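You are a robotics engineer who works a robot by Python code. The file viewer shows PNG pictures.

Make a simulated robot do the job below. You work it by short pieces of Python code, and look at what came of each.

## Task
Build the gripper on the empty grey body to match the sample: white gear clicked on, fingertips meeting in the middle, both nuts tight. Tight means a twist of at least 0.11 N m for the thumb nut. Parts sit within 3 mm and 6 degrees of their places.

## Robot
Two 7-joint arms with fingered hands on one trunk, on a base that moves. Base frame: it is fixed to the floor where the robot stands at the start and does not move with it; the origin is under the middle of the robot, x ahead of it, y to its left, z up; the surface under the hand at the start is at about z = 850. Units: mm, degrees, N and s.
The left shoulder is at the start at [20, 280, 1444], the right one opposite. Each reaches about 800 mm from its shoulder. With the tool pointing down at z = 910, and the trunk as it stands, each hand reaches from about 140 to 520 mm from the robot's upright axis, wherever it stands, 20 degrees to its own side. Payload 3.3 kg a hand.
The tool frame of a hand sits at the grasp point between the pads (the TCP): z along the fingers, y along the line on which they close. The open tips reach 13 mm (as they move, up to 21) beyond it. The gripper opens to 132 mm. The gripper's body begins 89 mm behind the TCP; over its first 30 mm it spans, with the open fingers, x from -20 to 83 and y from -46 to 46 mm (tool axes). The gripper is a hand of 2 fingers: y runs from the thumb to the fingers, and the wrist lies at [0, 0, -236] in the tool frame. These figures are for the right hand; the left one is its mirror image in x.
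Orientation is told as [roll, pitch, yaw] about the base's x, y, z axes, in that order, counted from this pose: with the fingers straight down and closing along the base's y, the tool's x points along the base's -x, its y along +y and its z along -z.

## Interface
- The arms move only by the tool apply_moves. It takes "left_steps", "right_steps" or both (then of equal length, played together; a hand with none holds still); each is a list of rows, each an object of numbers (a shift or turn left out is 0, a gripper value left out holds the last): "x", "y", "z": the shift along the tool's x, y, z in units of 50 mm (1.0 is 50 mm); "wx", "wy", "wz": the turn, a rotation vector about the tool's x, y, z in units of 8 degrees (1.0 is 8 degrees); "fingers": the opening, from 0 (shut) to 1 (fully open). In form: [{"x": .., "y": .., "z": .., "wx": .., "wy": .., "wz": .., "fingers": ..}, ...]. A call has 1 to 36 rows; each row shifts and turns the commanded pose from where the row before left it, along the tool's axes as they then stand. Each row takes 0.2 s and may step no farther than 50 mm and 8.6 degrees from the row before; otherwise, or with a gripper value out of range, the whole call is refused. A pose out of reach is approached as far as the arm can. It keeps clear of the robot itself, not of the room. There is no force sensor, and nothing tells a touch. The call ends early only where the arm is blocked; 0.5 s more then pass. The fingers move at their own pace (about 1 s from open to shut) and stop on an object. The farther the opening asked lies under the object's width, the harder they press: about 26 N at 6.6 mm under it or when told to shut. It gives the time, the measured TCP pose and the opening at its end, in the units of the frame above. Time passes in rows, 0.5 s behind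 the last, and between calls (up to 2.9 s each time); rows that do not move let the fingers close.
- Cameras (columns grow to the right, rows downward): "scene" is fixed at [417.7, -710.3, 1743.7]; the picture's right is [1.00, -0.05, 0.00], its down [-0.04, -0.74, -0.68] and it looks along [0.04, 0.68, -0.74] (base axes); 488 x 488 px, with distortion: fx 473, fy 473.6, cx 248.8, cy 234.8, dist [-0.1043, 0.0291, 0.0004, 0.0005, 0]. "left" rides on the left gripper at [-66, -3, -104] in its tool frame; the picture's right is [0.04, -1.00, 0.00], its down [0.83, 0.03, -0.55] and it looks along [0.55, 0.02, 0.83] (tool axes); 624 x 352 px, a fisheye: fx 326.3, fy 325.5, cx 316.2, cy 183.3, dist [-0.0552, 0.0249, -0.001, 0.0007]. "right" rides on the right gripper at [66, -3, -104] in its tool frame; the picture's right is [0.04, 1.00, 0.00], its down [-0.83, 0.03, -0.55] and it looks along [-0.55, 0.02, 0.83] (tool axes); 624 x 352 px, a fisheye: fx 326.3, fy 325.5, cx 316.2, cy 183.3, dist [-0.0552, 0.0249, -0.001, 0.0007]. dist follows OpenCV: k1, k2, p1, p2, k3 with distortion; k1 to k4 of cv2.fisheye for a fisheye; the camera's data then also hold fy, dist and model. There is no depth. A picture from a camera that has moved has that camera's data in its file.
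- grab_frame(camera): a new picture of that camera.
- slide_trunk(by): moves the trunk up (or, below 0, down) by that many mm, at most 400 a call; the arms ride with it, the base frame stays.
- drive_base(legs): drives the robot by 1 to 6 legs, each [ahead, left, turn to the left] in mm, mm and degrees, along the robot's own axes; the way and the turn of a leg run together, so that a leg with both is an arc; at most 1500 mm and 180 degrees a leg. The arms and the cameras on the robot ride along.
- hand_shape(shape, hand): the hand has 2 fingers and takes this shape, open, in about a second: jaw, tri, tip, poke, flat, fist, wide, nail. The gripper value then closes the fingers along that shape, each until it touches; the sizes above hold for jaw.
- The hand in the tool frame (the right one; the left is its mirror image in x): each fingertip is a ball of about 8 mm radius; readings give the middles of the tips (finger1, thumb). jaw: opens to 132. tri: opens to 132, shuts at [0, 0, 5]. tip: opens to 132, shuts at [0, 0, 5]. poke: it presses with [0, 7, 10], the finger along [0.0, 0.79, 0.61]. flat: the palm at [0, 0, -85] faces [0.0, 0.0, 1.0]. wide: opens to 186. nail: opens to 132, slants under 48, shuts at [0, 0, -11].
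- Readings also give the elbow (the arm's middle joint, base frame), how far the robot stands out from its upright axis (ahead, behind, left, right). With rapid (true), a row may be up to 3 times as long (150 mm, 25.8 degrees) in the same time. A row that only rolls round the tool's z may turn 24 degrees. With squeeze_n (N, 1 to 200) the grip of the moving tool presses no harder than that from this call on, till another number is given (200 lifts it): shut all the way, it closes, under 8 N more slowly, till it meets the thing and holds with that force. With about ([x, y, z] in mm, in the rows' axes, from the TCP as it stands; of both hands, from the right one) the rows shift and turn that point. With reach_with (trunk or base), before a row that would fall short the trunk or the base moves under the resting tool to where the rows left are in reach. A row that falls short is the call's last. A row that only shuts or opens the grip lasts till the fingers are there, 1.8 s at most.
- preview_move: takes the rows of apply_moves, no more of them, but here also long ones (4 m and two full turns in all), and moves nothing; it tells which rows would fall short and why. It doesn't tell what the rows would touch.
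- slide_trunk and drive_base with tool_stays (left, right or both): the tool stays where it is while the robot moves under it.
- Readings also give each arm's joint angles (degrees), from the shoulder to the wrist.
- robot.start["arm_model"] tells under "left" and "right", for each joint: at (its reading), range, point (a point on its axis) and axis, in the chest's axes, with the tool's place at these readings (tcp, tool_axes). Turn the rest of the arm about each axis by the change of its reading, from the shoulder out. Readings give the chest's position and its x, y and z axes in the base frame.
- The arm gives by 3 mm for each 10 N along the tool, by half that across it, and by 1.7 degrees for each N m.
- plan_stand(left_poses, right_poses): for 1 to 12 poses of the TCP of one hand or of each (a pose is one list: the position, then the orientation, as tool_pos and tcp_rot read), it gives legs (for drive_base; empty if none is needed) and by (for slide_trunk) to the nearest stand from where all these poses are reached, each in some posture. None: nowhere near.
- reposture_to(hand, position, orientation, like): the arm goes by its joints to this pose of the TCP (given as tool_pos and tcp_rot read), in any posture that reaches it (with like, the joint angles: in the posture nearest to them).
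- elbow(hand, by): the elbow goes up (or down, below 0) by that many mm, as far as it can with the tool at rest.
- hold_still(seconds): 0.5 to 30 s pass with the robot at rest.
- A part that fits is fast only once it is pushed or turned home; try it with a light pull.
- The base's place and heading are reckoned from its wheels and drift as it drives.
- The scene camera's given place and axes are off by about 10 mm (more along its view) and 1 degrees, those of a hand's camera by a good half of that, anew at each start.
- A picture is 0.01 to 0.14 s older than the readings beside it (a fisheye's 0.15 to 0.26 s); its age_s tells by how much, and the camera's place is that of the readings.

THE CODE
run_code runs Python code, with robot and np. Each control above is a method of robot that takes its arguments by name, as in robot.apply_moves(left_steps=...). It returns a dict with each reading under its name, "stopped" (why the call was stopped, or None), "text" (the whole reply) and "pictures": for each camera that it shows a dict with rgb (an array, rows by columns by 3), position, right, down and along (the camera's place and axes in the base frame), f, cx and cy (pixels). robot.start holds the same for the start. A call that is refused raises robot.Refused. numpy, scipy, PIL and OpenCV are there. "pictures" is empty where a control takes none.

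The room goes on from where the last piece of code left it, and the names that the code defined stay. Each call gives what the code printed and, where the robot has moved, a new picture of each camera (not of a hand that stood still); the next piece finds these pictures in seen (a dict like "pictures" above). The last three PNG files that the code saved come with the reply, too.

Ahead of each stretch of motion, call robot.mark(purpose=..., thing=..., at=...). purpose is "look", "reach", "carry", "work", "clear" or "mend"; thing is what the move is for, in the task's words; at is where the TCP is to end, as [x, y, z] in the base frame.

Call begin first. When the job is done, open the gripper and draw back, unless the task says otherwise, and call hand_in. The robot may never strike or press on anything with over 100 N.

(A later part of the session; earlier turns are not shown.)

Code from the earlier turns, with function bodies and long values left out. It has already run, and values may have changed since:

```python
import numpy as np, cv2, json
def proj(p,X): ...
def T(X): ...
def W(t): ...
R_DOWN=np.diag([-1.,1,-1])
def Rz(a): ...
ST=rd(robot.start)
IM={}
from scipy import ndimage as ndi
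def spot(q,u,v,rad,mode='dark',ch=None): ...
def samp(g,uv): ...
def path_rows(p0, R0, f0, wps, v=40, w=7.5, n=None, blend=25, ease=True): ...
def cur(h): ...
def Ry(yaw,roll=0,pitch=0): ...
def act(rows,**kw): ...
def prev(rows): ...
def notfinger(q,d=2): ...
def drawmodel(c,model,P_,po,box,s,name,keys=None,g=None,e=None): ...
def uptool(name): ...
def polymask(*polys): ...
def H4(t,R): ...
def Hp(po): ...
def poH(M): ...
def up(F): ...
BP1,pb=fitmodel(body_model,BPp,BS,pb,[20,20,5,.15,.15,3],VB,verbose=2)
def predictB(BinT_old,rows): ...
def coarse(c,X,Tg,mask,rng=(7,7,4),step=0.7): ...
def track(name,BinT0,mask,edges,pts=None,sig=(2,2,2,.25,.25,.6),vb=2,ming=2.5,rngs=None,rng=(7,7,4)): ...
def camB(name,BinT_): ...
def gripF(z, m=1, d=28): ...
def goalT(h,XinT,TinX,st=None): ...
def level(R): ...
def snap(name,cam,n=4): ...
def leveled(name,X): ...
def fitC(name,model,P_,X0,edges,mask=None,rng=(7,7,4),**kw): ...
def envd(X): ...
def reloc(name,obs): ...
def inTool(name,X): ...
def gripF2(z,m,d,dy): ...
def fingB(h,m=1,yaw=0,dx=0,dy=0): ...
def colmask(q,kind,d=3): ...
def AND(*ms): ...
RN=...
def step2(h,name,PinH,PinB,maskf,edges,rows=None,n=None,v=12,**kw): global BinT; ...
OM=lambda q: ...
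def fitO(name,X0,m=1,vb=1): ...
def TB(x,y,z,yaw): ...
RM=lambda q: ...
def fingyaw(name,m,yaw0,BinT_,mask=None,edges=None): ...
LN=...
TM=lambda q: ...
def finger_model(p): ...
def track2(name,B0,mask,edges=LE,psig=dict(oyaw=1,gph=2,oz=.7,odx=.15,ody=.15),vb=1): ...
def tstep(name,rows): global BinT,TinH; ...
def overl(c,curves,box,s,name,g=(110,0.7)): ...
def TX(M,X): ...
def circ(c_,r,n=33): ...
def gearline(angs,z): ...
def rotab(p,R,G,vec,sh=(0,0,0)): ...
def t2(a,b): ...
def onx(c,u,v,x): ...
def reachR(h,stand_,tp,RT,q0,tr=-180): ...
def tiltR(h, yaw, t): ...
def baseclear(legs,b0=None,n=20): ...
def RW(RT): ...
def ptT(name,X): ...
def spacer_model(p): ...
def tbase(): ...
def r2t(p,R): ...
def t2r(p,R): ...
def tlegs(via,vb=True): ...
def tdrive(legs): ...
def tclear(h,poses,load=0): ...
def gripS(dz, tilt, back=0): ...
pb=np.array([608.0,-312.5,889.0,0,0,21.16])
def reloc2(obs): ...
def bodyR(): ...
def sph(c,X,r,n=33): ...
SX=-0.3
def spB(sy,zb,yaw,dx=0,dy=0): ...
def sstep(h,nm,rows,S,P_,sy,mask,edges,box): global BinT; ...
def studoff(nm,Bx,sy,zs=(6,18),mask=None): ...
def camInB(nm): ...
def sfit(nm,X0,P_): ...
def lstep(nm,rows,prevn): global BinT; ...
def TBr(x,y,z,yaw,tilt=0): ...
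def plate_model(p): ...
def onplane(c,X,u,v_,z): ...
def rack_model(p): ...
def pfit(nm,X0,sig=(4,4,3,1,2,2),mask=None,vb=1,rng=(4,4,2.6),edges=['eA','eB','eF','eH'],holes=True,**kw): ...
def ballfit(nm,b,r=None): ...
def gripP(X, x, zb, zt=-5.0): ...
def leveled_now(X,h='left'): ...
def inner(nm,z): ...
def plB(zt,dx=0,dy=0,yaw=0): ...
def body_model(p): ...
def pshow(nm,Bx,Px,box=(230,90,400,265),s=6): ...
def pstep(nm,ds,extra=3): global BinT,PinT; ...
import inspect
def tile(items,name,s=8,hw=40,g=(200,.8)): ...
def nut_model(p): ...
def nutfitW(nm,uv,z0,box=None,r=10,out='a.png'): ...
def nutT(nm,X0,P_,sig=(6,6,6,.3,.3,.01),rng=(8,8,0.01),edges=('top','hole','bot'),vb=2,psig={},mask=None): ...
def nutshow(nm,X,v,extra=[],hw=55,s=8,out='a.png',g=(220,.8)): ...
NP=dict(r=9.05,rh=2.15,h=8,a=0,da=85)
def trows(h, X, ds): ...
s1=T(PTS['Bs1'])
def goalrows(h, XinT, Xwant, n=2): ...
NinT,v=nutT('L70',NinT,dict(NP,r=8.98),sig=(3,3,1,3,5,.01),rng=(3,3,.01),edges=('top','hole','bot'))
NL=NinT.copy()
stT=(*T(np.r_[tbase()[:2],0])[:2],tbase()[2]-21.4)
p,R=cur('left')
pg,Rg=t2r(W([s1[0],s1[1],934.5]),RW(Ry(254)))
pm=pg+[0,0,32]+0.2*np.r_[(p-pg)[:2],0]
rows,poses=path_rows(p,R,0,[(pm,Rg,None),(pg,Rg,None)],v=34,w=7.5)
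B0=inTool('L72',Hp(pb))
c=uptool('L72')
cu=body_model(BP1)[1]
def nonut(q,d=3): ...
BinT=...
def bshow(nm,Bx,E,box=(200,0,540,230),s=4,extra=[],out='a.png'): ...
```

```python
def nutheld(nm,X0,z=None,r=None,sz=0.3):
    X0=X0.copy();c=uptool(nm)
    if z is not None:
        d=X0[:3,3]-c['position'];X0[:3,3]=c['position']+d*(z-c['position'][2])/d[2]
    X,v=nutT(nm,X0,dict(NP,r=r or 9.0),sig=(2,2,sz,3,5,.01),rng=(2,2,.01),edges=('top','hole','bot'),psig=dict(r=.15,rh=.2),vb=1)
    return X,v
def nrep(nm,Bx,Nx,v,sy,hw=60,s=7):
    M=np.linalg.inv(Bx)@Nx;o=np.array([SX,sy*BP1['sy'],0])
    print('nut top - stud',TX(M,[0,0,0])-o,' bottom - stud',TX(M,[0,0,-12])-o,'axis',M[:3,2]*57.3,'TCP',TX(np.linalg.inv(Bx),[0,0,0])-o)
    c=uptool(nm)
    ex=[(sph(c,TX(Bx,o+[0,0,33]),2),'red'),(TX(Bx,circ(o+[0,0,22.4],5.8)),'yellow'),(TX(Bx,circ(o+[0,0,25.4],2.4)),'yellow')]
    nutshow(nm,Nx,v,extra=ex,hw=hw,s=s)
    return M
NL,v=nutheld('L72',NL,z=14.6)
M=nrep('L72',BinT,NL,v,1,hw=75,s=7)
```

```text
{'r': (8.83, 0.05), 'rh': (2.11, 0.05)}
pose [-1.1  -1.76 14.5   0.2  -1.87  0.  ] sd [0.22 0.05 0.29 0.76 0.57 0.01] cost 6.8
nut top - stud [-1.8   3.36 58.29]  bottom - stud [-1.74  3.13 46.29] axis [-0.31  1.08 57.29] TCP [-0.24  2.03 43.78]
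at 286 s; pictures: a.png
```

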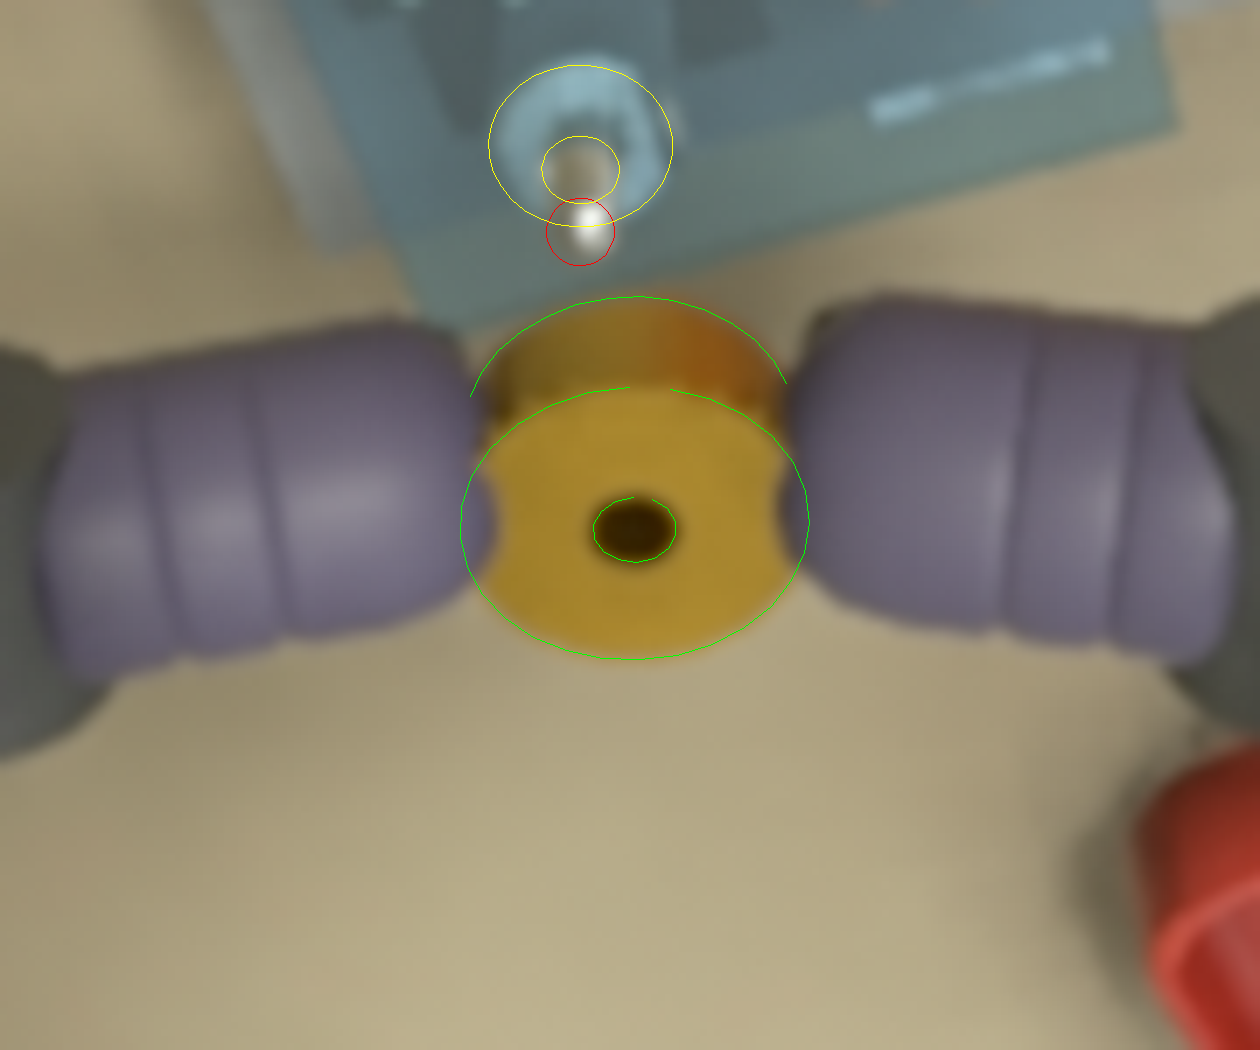

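```python
NE='front left right back rf rb gear ot tt oa ob'
def bmask(nm):
    q=IM[nm];a=notfinger(q,3);b=nonut(q);c=LN if q['cam']=='left' else RN
    return lambda e:a(e)&b(e)&c(e)
def nstep(h,nm,rows,sy,extra=3,z=None,show=True,**kw):
    global BinT,NinT
    rows=rows+[{}]*extra
    r=act({h:rows},**kw);q=snap(nm,h,10);B0=predictB(BinT,rows);BinT,vv=track(nm,B0,bmask(nm),NE,vb=1,rng=(4,4,2.6))
    print('error',(np.linalg.inv(BinT)-np.linalg.inv(B0))[:3,3])
    NinT,v=nutheld(nm,NinT,z=z)
    return nrep(nm,BinT,NinT,v,sy,hw=75,s=6)
NinT=NL.copy()
print(LN(np.array([[320,150.],[320,190],[250,190],[100,100]])))
M=nstep('left','L73',trows('left',BinT,[(1.0,-2.0,-2),(0.75,-1.4,-4),(0,0,-3)]),1,z=14.6)
```

```text
[ True False False  True]
t 287.5 stopped None base [185.2, -414.3, 9.0] chest [193.9, -414.1, 1263.6]
left [592.6, -305.8, 923.6] [0.0, 0.5, -87.4] w 11.8 tips [[-0.2, 13.0, -11.4], [0.2, -16.0, -10.5]] q [98.8, -10.1, -116.0, 66.0, -67.9, 17.7, 161.3] el [454.1, -163.4, 1292.6]
pose [ 33.22   8.37 -34.23  -0.39   0.55 105.55] sd [0.07 0.04 0.12 0.17 0.1  0.06] cost 69.4
error [-0.7  -0.09 -0.32]
{'r': (8.8, 0.05), 'rh': (2.11, 0.05)}
pose [-1.07 -1.77 14.49  0.34 -1.56  0.  ] sd [0.22 0.05 0.29 0.75 0.57 0.01] cost 6.6
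nut top - stud [-0.75 -0.05 48.96]  bottom - stud [-0.65 -0.31 36.96] axis [-0.46  1.2  57.29] TCP [ 0.82 -1.46 34.47]
at 288 s; pictures: scene, left, a.png
```

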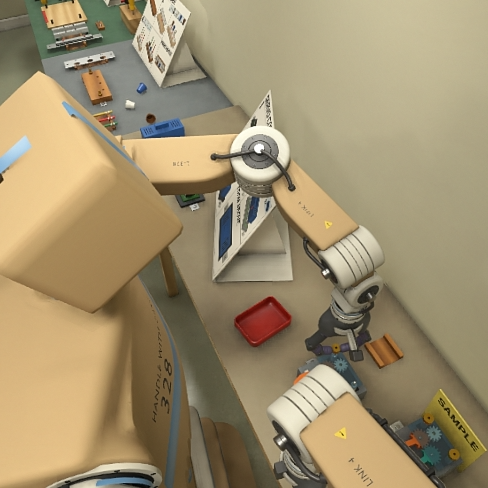

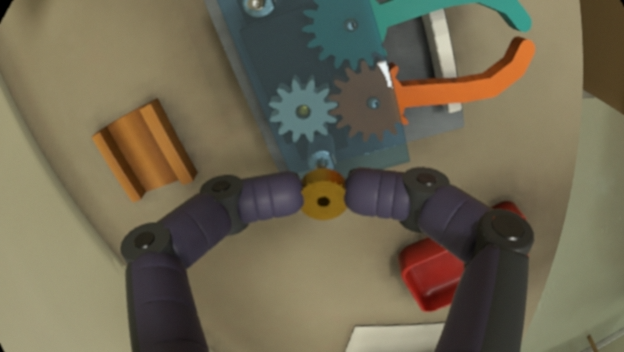

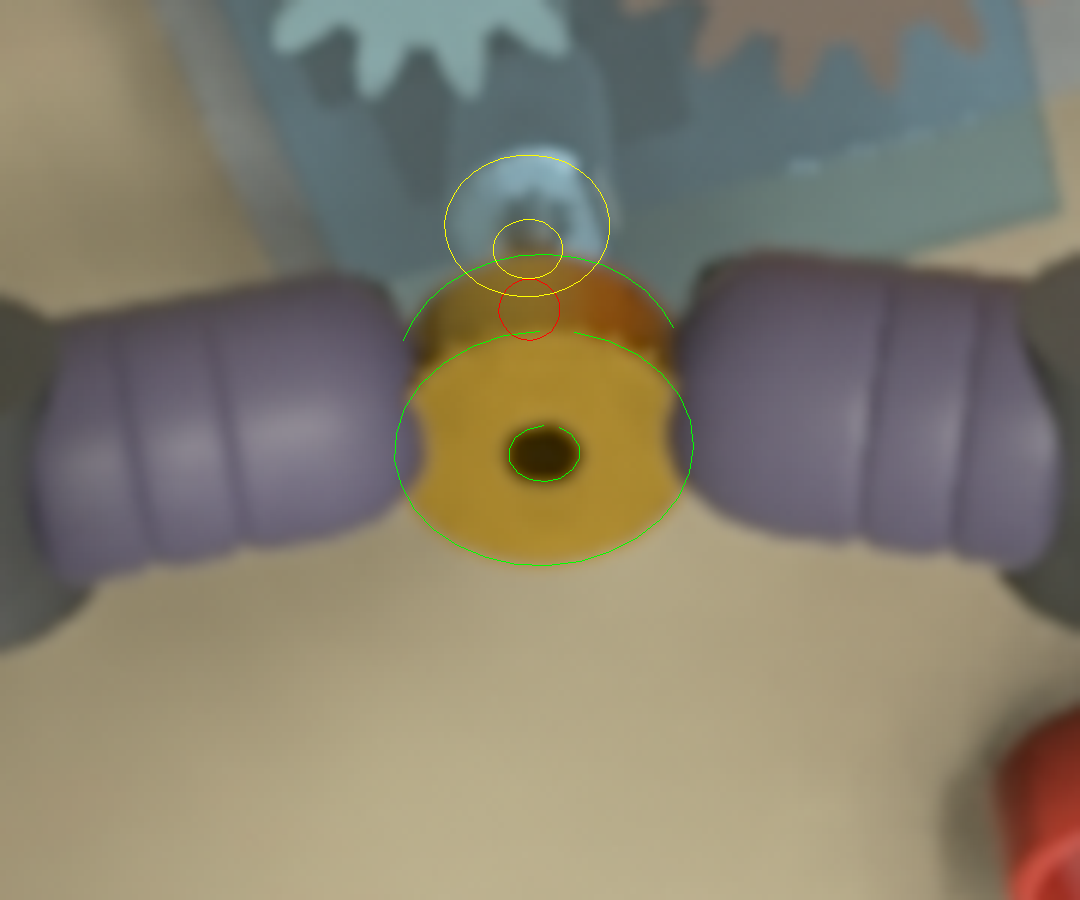

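```python
M=nstep('left','L74',trows('left',BinT,[(0.65,0.0,-0.8),(0,0,-1.3),(0,0,-1.3)]),1,z=14.6)
```

```text
t 288.8 stopped None base [185.2, -414.3, 9.0] chest [193.9, -414.1, 1263.6]
left [593.5, -306.4, 920.3] [0.0, 0.5, -87.4] w 11.8 tips [[-0.2, 13.0, -11.4], [0.2, -16.0, -10.5]] q [98.4, -10.2, -116.2, 65.6, -67.7, 17.5, 161.0] el [450.1, -163.5, 1290.8]
pose [ 34.04   7.58 -31.21  -0.48   0.59 105.52] sd [0.07 0.04 0.12 0.16 0.1  0.06] cost 68.1
error [0.32 0.55 0.45]
{'r': (8.79, 0.05), 'rh': (2.1, 0.05)}
pose [-1.05 -1.78 14.49  0.4  -1.22  0.  ] sd [0.22 0.05 0.29 0.76 0.58 0.01] cost 8.3
nut top - stud [ 0.21  0.46 46.  ]  bottom - stud [ 0.34  0.29 34.01] axis [-0.64  0.8  57.29] TCP [ 1.79 -0.91 31.52]
at 289 s; pictures: scene, left, a.png
```

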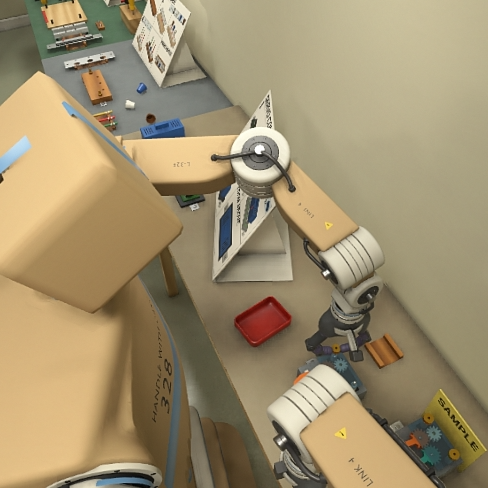

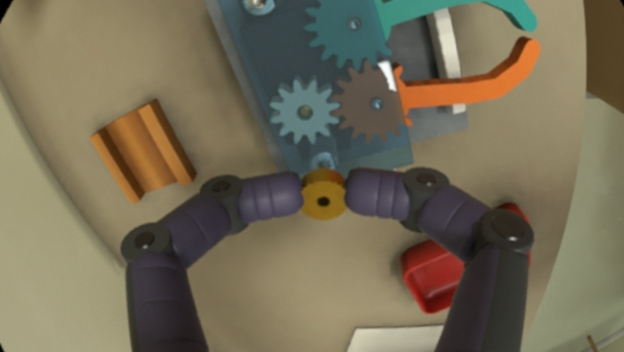

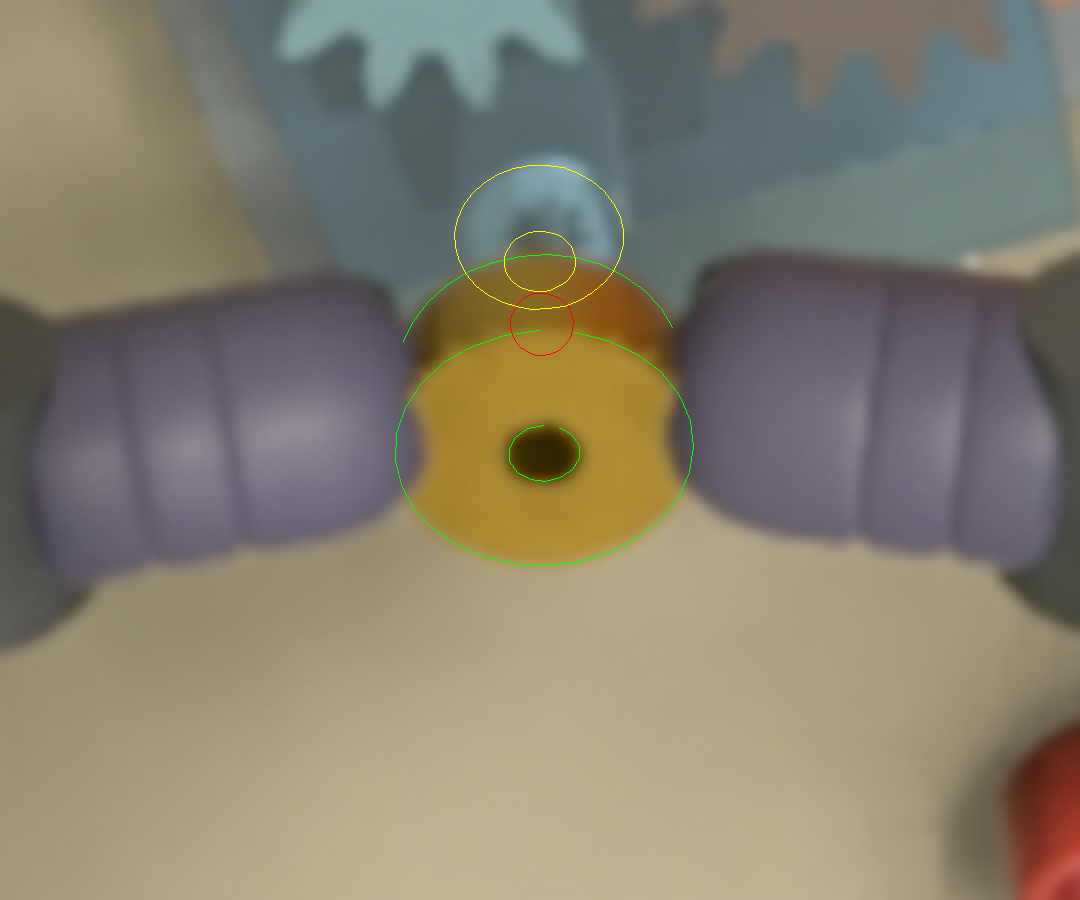

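```python
def huv(nm,X): 
    u=proj(uptool(nm),[X[:3,3]])[0];return np.round(spot(IM[nm],u[0],u[1],7),2)
print([huv(k,NinT) for k in('L70','L72','L73','L74')])
M=nstep('left','L75',trows('left',BinT,[(-0.2,-0.4,-0.8),(0,0,-0.9),(0,0,-0.9)]),1,z=14.6);print(huv('L75',NinT))
```

```text
[array([323.02, 200.89]), array([323.08, 201.35]), array([323.05, 201.26]), array([323.09, 201.27])]
t 290.3 stopped None base [185.2, -414.3, 9.0] chest [193.9, -414.1, 1263.6]
left [594.0, -305.6, 919.1] [0.0, 0.5, -87.4] w 11.8 tips [[-0.2, 13.0, -11.4], [0.1, -16.6, -10.2]] q [98.1, -10.3, -116.4, 65.2, -67.5, 17.5, 160.8] el [452.7, -163.7, 1290.8]
pose [ 33.77   7.26 -29.14  -0.48   0.48 105.48] sd [0.07 0.04 0.11 0.16 0.1  0.06] cost 65.8
error [0.49 0.07 0.52]
{'r': (8.81, 0.05), 'rh': (2.1, 0.05)}
pose [-1.05 -1.78 14.5   0.23 -1.59  0.  ] sd [0.22 0.05 0.29 0.76 0.58 0.01] cost 6.9
nut top - stud [ 0.51  0.13 43.94]  bottom - stud [ 0.57 -0.11 31.94] axis [-0.27  1.11 57.29] TCP [ 2.07 -1.24 29.44]
[323.1  201.27]
at 290 s; pictures: scene, a.png
```

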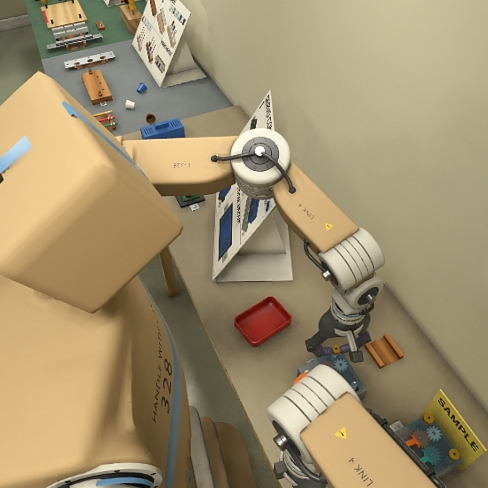

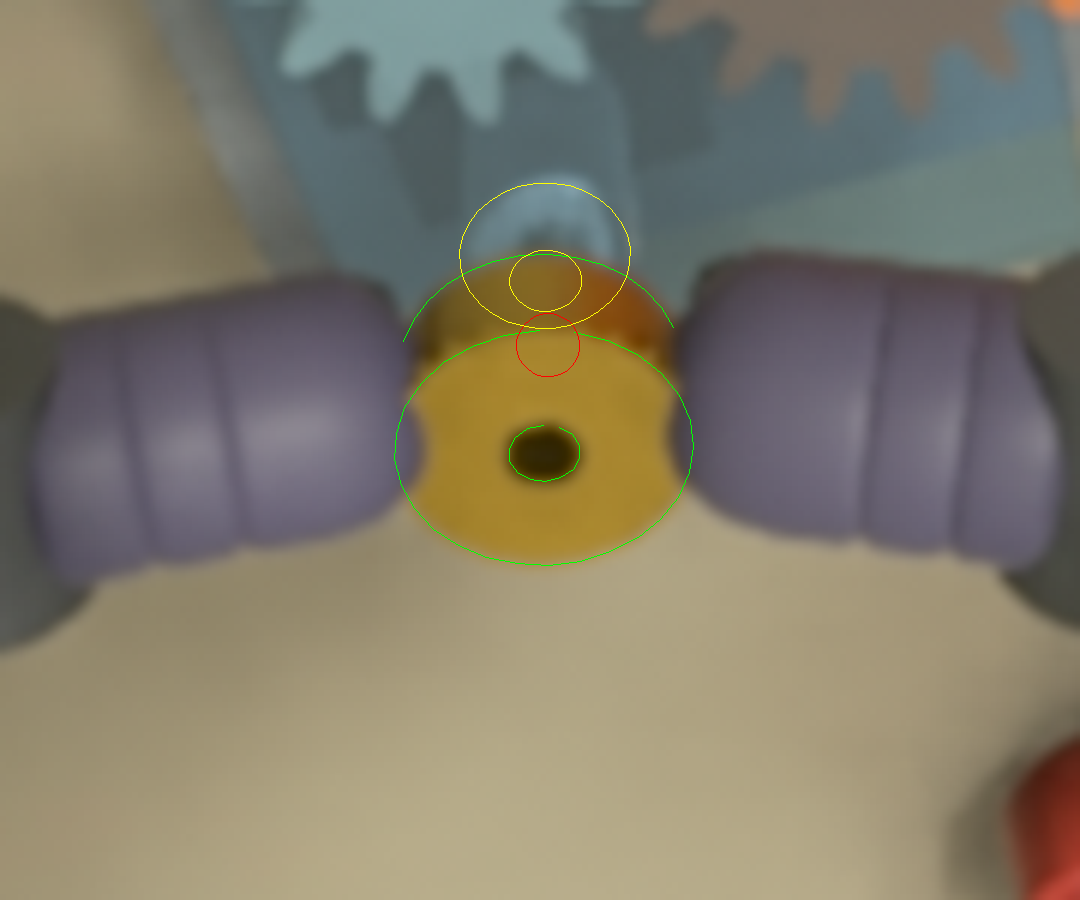

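```python
M=nstep('left','L76',trows('left',BinT,[(-0.45,0,-0.7),(0,0,-0.8),(0,0,-0.8)]),1,z=14.6);print(huv('L76',NinT))
```

```text
t 291.5 stopped None base [185.2, -414.3, 9.0] chest [193.7, -414.0, 1263.6]
left [593.1, -305.7, 917.8] [0.2, 0.3, -87.3] w 11.8 tips [[-0.3, 12.1, -10.8], [0.1, -16.6, -10.2]] q [97.8, -10.6, -116.6, 64.7, -67.4, 17.4, 160.7] el [455.0, -164.7, 1286.2]
pose [ 32.98   7.28 -27.11  -0.34   0.56 105.5 ] sd [0.07 0.04 0.11 0.16 0.09 0.06] cost 64.3
error [ 0.21 -0.67  0.19]
{'r': (8.84, 0.05), 'rh': (2.14, 0.05)}
pose [-1.17 -1.93 14.5  -1.15 -0.63  0.  ] sd [0.22 0.05 0.29 0.79 0.62 0.01] cost 8.2
nut top - stud [ 0.15 -0.35 41.82]  bottom - stud [-0.01 -0.34 29.82] axis [ 0.72 -0.04 57.3 ] TCP [ 1.83 -1.9  27.33]
[323.8  201.41]
at 292 s; pictures: scene, a.png
```

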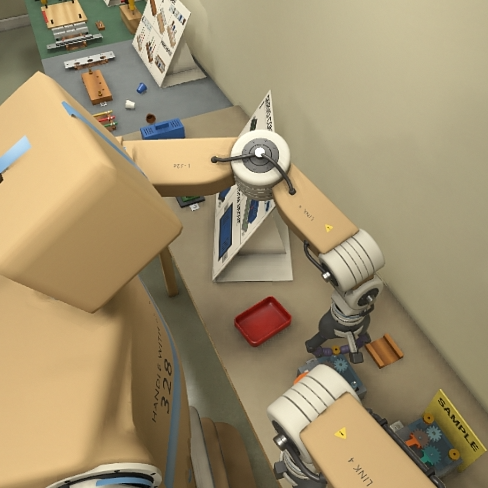

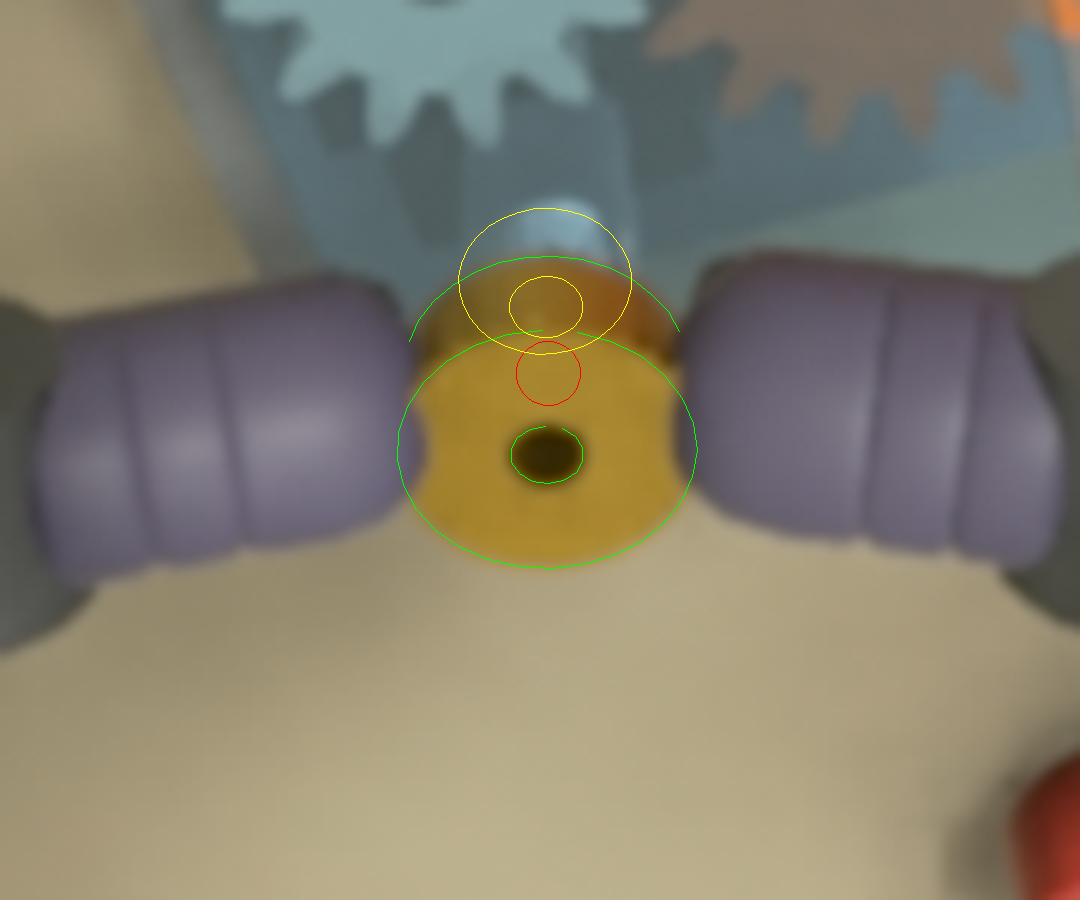

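```python
M=nstep('left','L77',trows('left',BinT,[(-0.15,0.1,-0.7),(0,0,-0.7),(0,0,-0.6)]),1,z=14.6);print(huv('L77',NinT))
```

```text
t 292.9 stopped None base [185.2, -414.3, 9.0] chest [194.0, -414.2, 1263.6]
left [592.5, -306.7, 914.4] [0.2, 0.5, -87.3] w 12.1 tips [[-0.3, 12.1, -10.8], [0.1, -16.4, -12.0]] q [97.5, -10.4, -116.5, 65.1, -67.4, 17.0, 160.8] el [454.4, -166.5, 1286.2]
pose [ 33.42   7.91 -25.37  -0.37   0.57 105.55] sd [0.07 0.03 0.11 0.16 0.09 0.06] cost 58.4
error [-0.29  0.49  0.28]
{'r': (8.92, 0.05), 'rh': (2.16, 0.05)}
pose [-1.38 -1.79 14.53  0.09  0.31  0.  ] sd [0.22 0.05 0.29 0.78 0.61 0.01] cost 5.6
nut top - stud [-0.11  0.4  40.13]  bottom - stud [ 0.04  0.53 28.14] axis [-0.75 -0.64 57.29] TCP [ 1.39 -1.32 25.6 ]
[323.29 202.01]
at 293 s; pictures: scene, a.png
```

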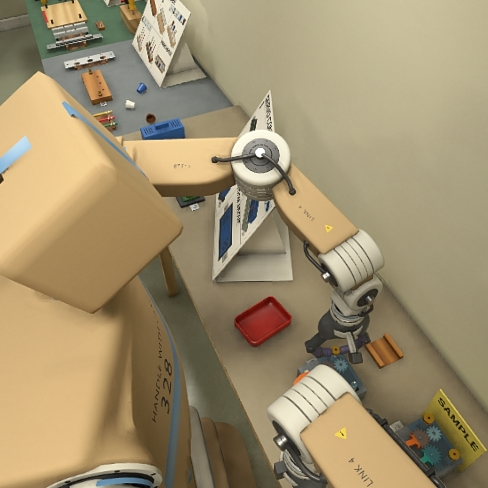

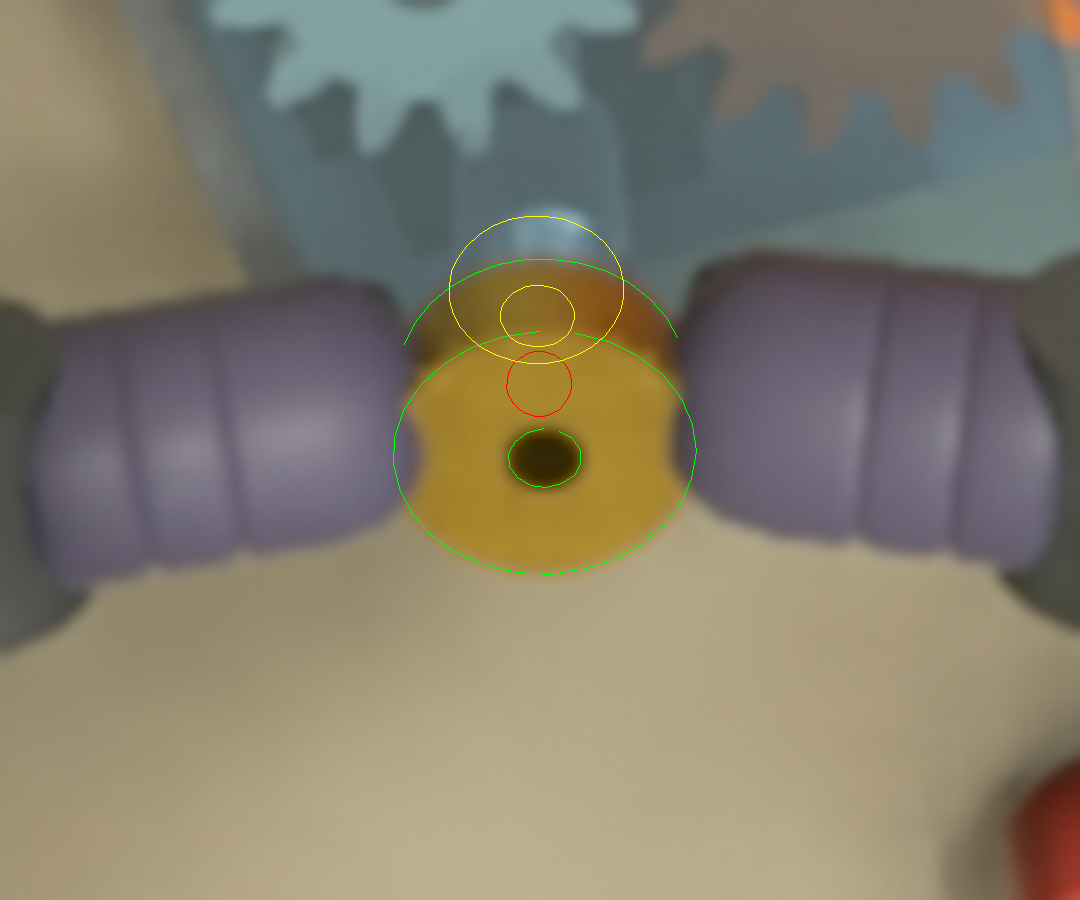

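```python
M=nstep('left','L78',trows('left',BinT,[(0.1,-0.3,-0.6),(0,0,-0.6)]),1,z=14.6);print(huv('L78',NinT))
```

```text
t 294.2 stopped None base [185.2, -414.2, 9.0] chest [194.0, -414.0, 1263.6]
left [592.8, -305.9, 914.2] [0.2, 0.5, -87.3] w 12.5 tips [[-0.3, 11.8, -12.5], [0.1, -16.4, -12.0]] q [97.4, -10.5, -116.6, 64.9, -67.3, 17.0, 160.8] el [453.1, -166.7, 1286.5]
pose [ 33.2    7.98 -24.58  -0.49   0.58 105.5 ] sd [0.07 0.03 0.11 0.16 0.09 0.06] cost 65.7
error [-0.25  0.06  0.48]
{'r': (8.98, 0.06), 'rh': (2.18, 0.05)}
pose [-2.17 -1.73 14.57  0.29  0.48  0.  ] sd [0.22 0.05 0.29 0.85 0.63 0.01] cost 5.8
nut top - stud [ 0.    0.87 39.46]  bottom - stud [ 0.21  1.06 27.46] axis [-0.99 -0.88 57.28] TCP [ 1.24 -1.56 24.89]
[323.17 203.86]
at 294 s; pictures: scene, a.png
```

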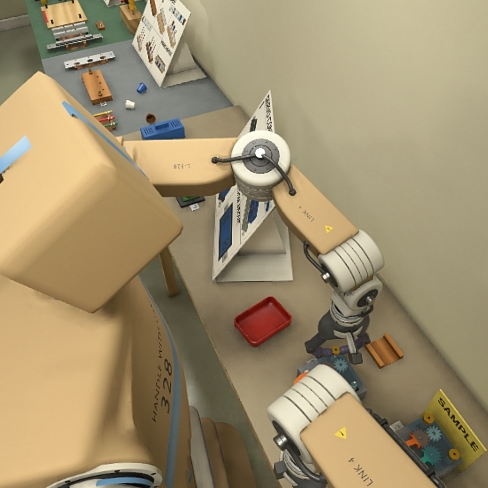

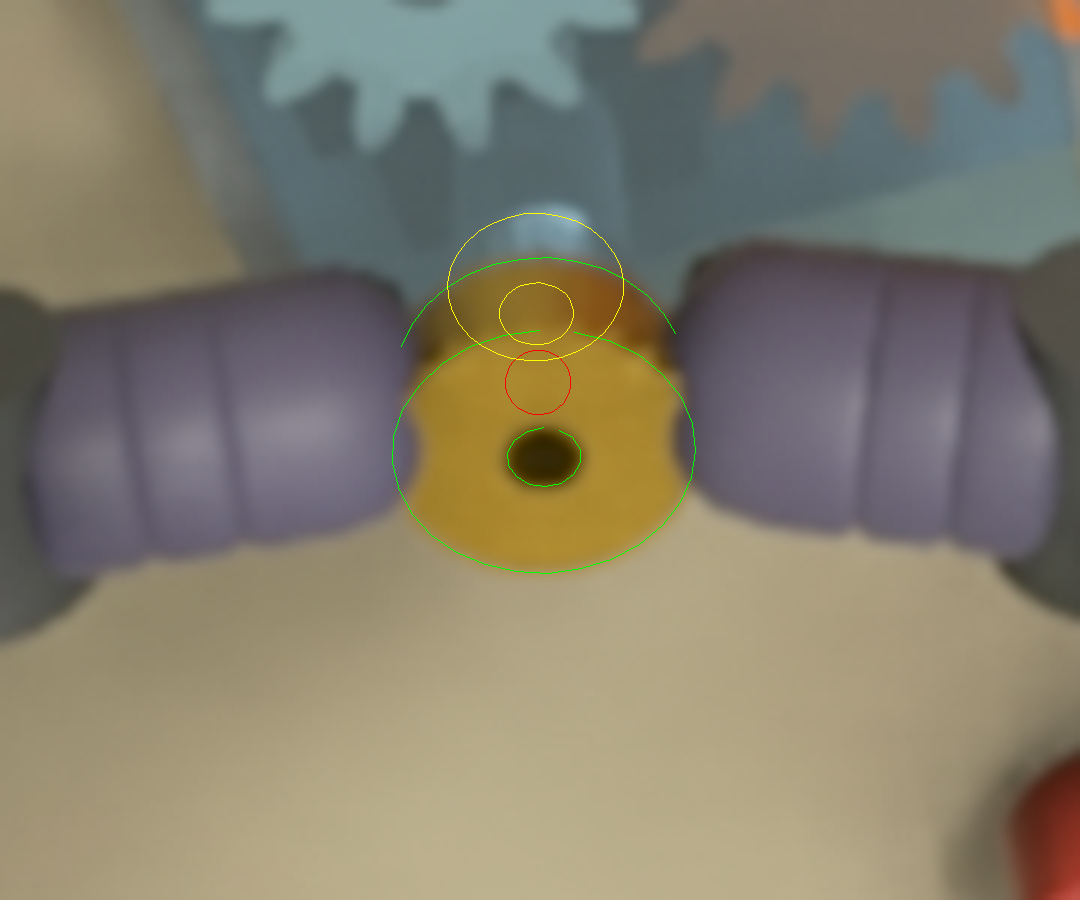

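```python
def axisT(Bx,sy,z=37): return R_DOWN@TX(Bx,[SX,sy*(BP1['sy']-0.2),z])
def nutz(nm,Bx,Nx,sy):
    # height of the nut's top where its hole's ray meets the stud's axis
    c=uptool(nm);Bi=np.linalg.inv(Bx);a=TX(Bi,c['position']);d=TX(Bi,Nx[:3,3])-a;o=np.array([SX,sy*(BP1['sy']-0.2)])
    t=(o-a[:2])@d[:2]/(d[:2]@d[:2]);X=a+t*d;return np.round(X-np.r_[o,0],2)
ab=axisT(BinT,1);print(ab,nutz('L78',BinT,NinT,1))
rows=[{'wz':1.2}]+[{'wz':2.9}]*13+[{'wz':1.9}]
r=robot.preview_move(left_steps=rows,about=[float(ab[0]),float(ab[1]),0.0]);print(r['text'])
```

```text
[  1.11  -1.46 -12.11] [-0.28  0.08 40.78]
every row is in reach
left fingertips at the last pose, as now bent (base frame): [[603.0, -298.0, 926.0], [580.0, -314.0, 926.0]]
at 294 s; pictures: scene
```

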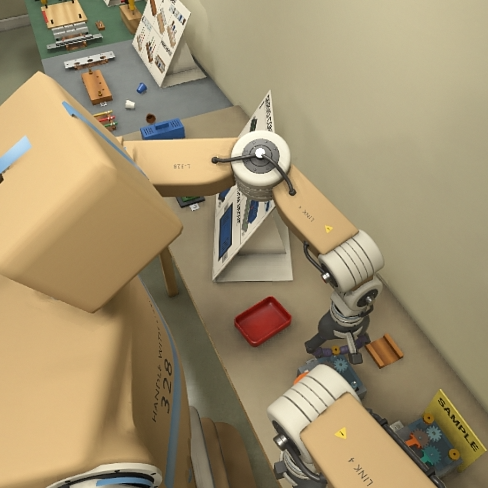

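```python
def rollrows(deg,dz=0):
    n=int(np.ceil((abs(deg)-24)/23.5));s=np.sign(deg);mid=(abs(deg)-24)/n
    return [{'wz':float(s*10/8)}]+[{'wz':float(s*mid/8)}]*n+[{'wz':float(s*14/8)}]
def predA(X,rows,ab):
    A=H4(R_DOWN@np.array(ab),np.eye(3));return A@predictB(np.linalg.inv(A)@X,rows)
robot.mark(purpose='work',thing='thumb nut on the left stud',at=[float(x) for x in cur('left')[0]])
ab=[1.15,-1.6,0.0];rows=rollrows(320)+[{}]*3
r=act({'left':rows},about=ab)
q=snap('L79','left',10);B0=predA(BinT,rows,ab);BinT,vv=track('L79',B0,bmask('L79'),NE,vb=1,rng=(4,4,2.6))
print('error',(np.linalg.inv(BinT)-np.linalg.inv(B0))[:3,3])
NinT,v=nutheld('L79',NinT,z=15.5);M=nrep('L79',BinT,NinT,v,1,hw=75,s=6);print(nutz('L79',BinT,NinT,1),huv('L79',NinT))
bshow('L79',BinT,NE,box=(100,0,540,260),s=3,out='b.png')
```

```text
t 297.9 stopped None base [185.2, -414.2, 9.0] chest [194.0, -412.4, 1266.0]
left [592.5, -304.6, 913.1] [0.0, -0.1, -47.5] w 12.2 tips [[-0.3, 11.8, -12.5], [0.1, -16.4, -12.0]] q [103.8, -12.9, -129.9, 70.2, -52.4, 25.4, -149.5] el [448.1, -176.2, 1310.0]
pose [ 31.35 -15.44 -23.54   0.28  -0.05  65.88] sd [0.06 0.04 0.11 0.13 0.09 0.06] cost 63.7
error [-0.34 -0.03 -1.53]
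{'r': (8.91, 0.05), 'rh': (2.14, 0.05)}
pose [-1.76 -1.42 15.44 -0.15  0.85  0.  ] sd [0.22 0.05 0.29 0.91 0.63 0.01] cost 7.3
nut top - stud [-0.4   0.67 38.81]  bottom - stud [-0.51  0.76 26.81] axis [ 0.54 -0.43 57.3 ] TCP [ 1.6  -0.44 23.37]
[-0.01 -0.01 40.07] [322.44 204.27]
at 298 s; pictures: scene, left, a.png, b.png
```

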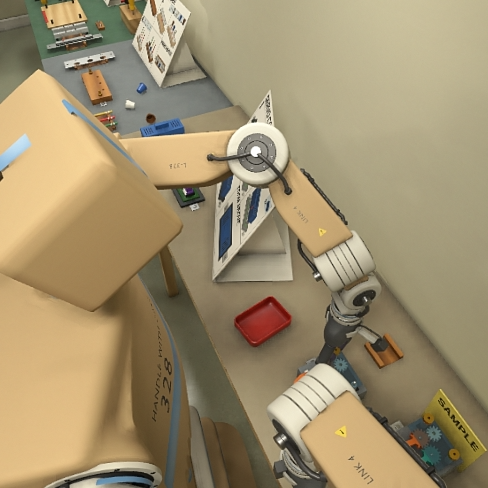

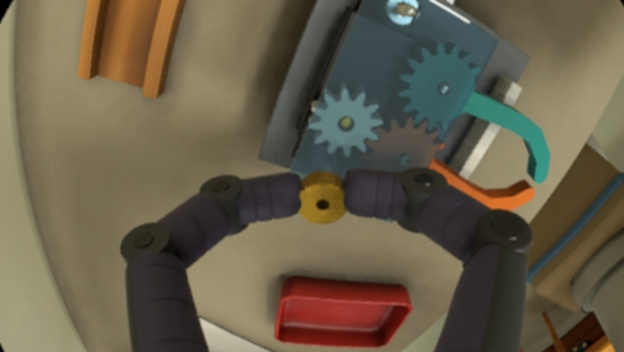

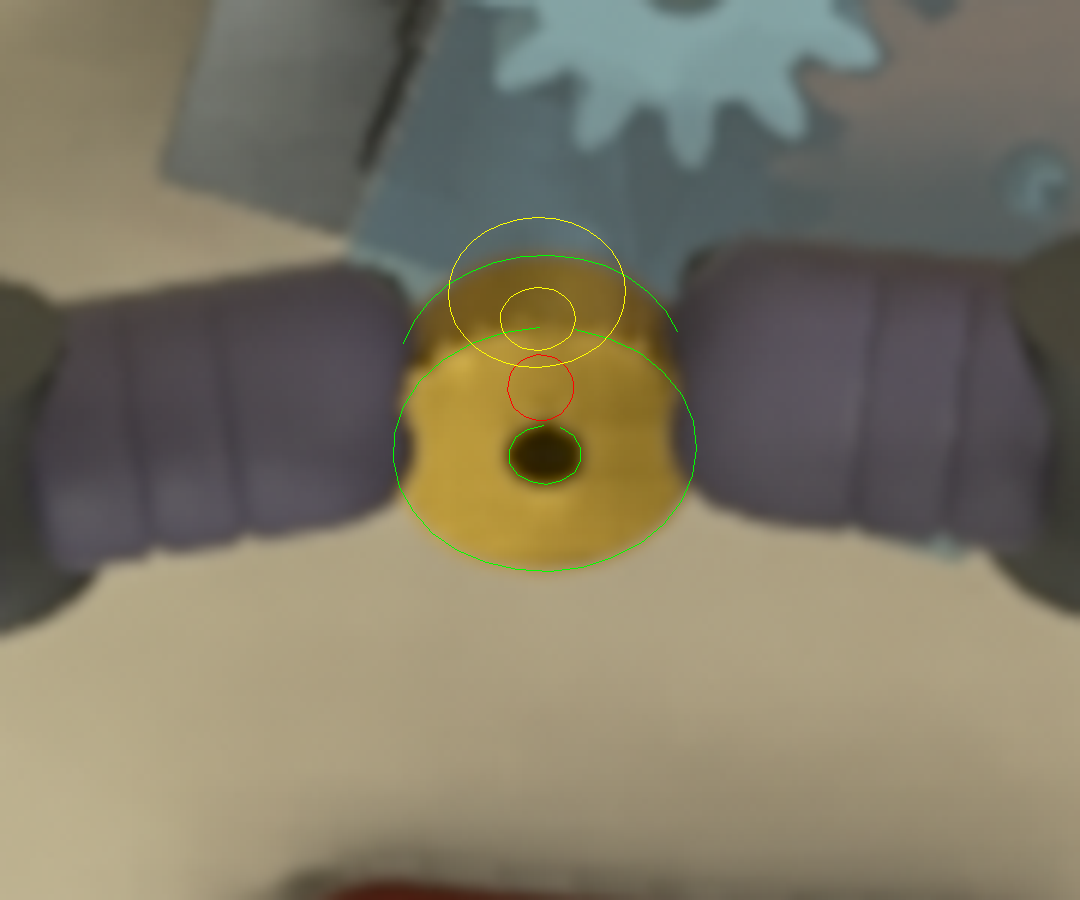

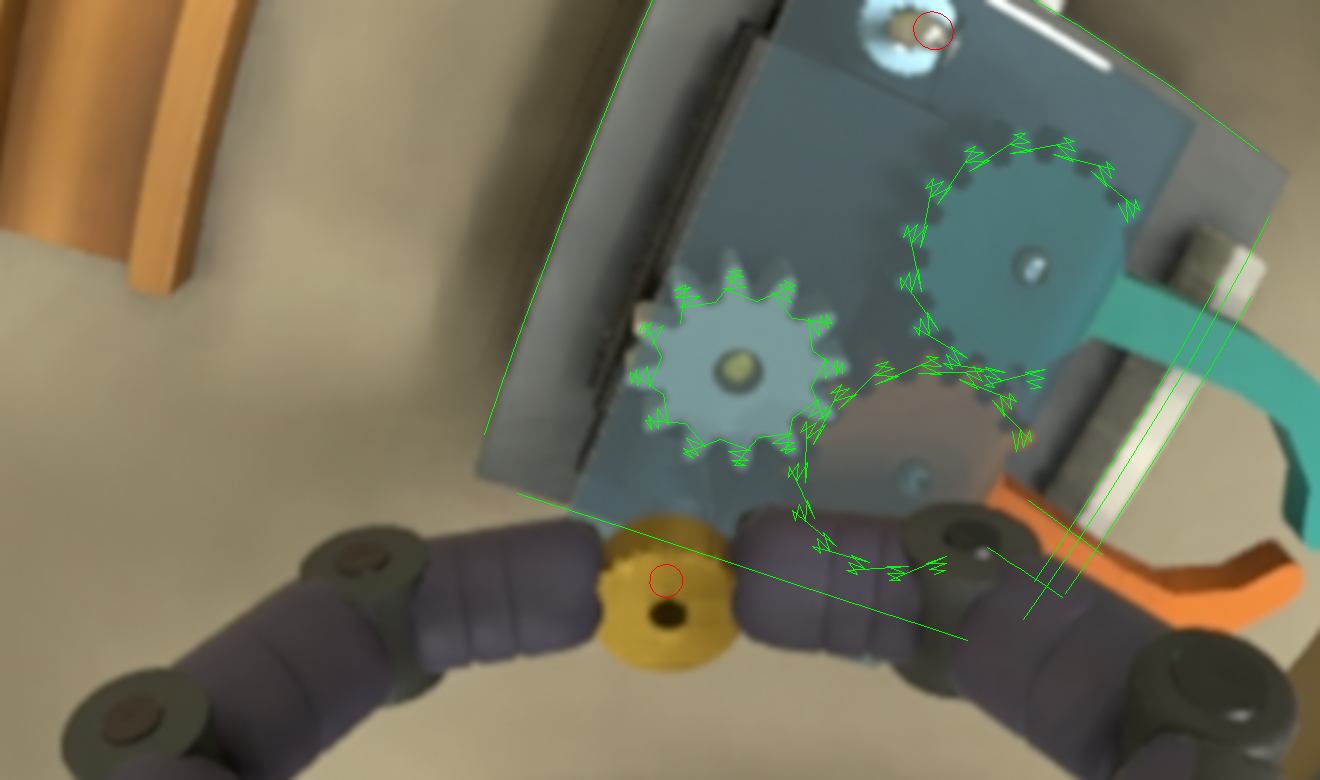

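```python
def nmeas(h,nm,B0,sy,z=15.5,show=False):
    global BinT,NinT
    q=snap(nm,h,10);BinT,vv=track(nm,B0,bmask(nm),NE,vb=1,rng=(4,4,2.6))
    print('error',(np.linalg.inv(BinT)-np.linalg.inv(B0))[:3,3],'axis in tool',axisT(BinT,sy),'TCP z',TX(np.linalg.inv(BinT),[0,0,0])[2])
    return q
def nfree(nm,sy,zt):
    global NinT
    X0=BinT@H4([SX,sy*(BP1['sy']-0.2),zt],np.eye(3));X0[:3,:3]=X0[:3,:3]@Rz(-poH(X0)[5])
    NinT,v=nutT(nm,X0,dict(NP,r=8.9),sig=(2,2,.01,1,1,.01),rng=(2,2,.01),edges=('top','hole'),psig=dict(r=.2,rh=.2),vb=1)
    z=nutz(nm,BinT,NinT,sy);print('nut top',z)
    c=uptool(nm);nutshow(nm,NinT,v,extra=[(sph(c,R_DOWN@np.array(t),8),'red') for t in ST[IM[nm]['cam']+'_fingertips']],hw=75,s=6)
    return z[2]
a=axisT(BinT,1);print(a)
ab=[0.0,-1.4,0.0]
sh={'x':float((a[0]-ab[0])/50),'y':float((a[1]-ab[1])/50),'z':-0.6/50}
rows=[{'fingers':0.21},sh]+rollrows(-300)+[{}]*2
r=act({'left':rows},about=ab)
q=nmeas('left','L80',predA(BinT,rows,ab),1);zt=nfree('L80',1,40)
```

```text
[  0.81  -1.4  -13.63]
t 302.5 stopped None base [185.2, -414.3, 9.0] chest [194.3, -413.5, 1265.8]
left [593.8, -305.4, 915.8] [-0.1, 0.3, -106.8] w 27.9 tips [[0.6, 22.7, -11.4], [-0.6, -23.3, -12.3]] q [93.7, -9.6, -109.4, 61.7, -73.9, 11.7, 136.3] el [455.4, -163.2, 1272.3]
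pose [ 29.16  18.86 -25.02  -0.76   0.48 125.03] sd [0.07 0.05 0.12 0.17 0.11 0.06] cost 53.0
error [ 0.26 -0.02  1.51] axis in tool [  0.13  -1.66 -11.51] TCP z 25.4861128682597
{'r': (9.05, 0.05), 'rh': (2.15, 0.05)}
pose [-0.23 -1.88 14.5  -0.26 -0.78  0.  ] sd [0.04 0.04 0.01 0.65 0.64 0.01] cost 8.4
nut top [-0.17  0.12 40.07]
at 303 s; pictures: scene, left, a.png
```

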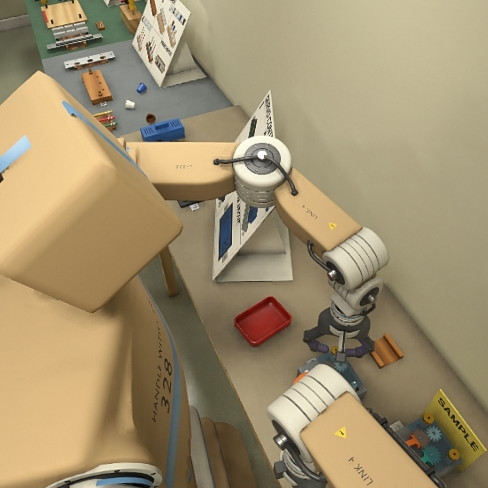

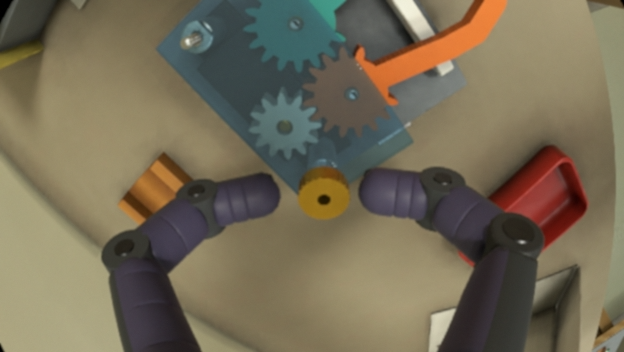

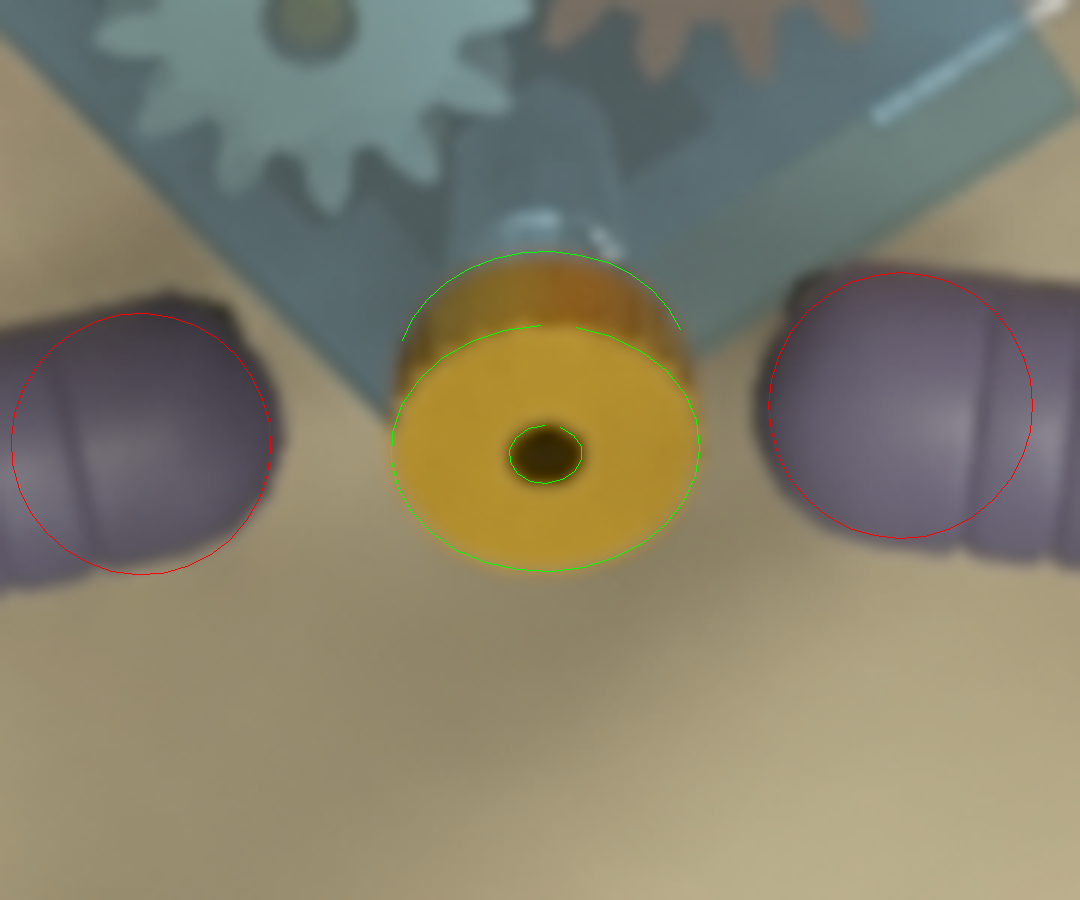

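```python
def cycle(h,nm,sy,zt,fw=305,bk=305,sq=10,dz=0.0,ab=(0.0,-1.5,0.0)):
    a=axisT(BinT,sy);ab=list(ab)
    sh={'x':float((a[0]-ab[0])/50),'y':float((a[1]-ab[1])/50),'z':float(dz/50)}
    rows=[sh,{'fingers':0.0}]+rollrows(fw)+[{},{'fingers':0.21}]+rollrows(-bk)
    rows+=[{}]*min(2,36-len(rows));print(len(rows))
    r=act({h:rows},about=ab,squeeze_n=sq)
    q=nmeas(h,nm,predA(BinT,rows,ab),sy);return nfree(nm,sy,zt-0.6)
zt=cycle('left','L81',1,zt,fw=303,bk=315,dz=0.3)
```

```text
35
t 311.7 stopped None base [185.2, -414.3, 9.0] chest [193.6, -413.3, 1260.8]
left [591.9, -306.3, 913.2] [-0.1, 0.1, -95.2] w 28.0 tips [[0.6, 22.7, -11.4], [0.8, -21.7, -11.6]] q [94.5, -9.2, -110.1, 62.7, -73.0, 12.7, 148.9] el [452.8, -159.9, 1268.0]
pose [ 32.1   12.99 -23.77  -0.12   0.54 113.32] sd [0.07 0.04 0.1  0.16 0.1  0.06] cost 68.7
error [-0.63 -0.27 -1.34] axis in tool [  0.38  -0.96 -13.16] TCP z 23.850676920611026
{'r': (8.97, 0.05), 'rh': (2.16, 0.05)}
pose [-0.49 -1.28 15.62 -0.33 -0.54  0.  ] sd [0.05 0.04 0.01 0.65 0.65 0.01] cost 7.7
nut top [-0.31  0.14 39.58]
at 312 s; pictures: scene, left, a.png
```

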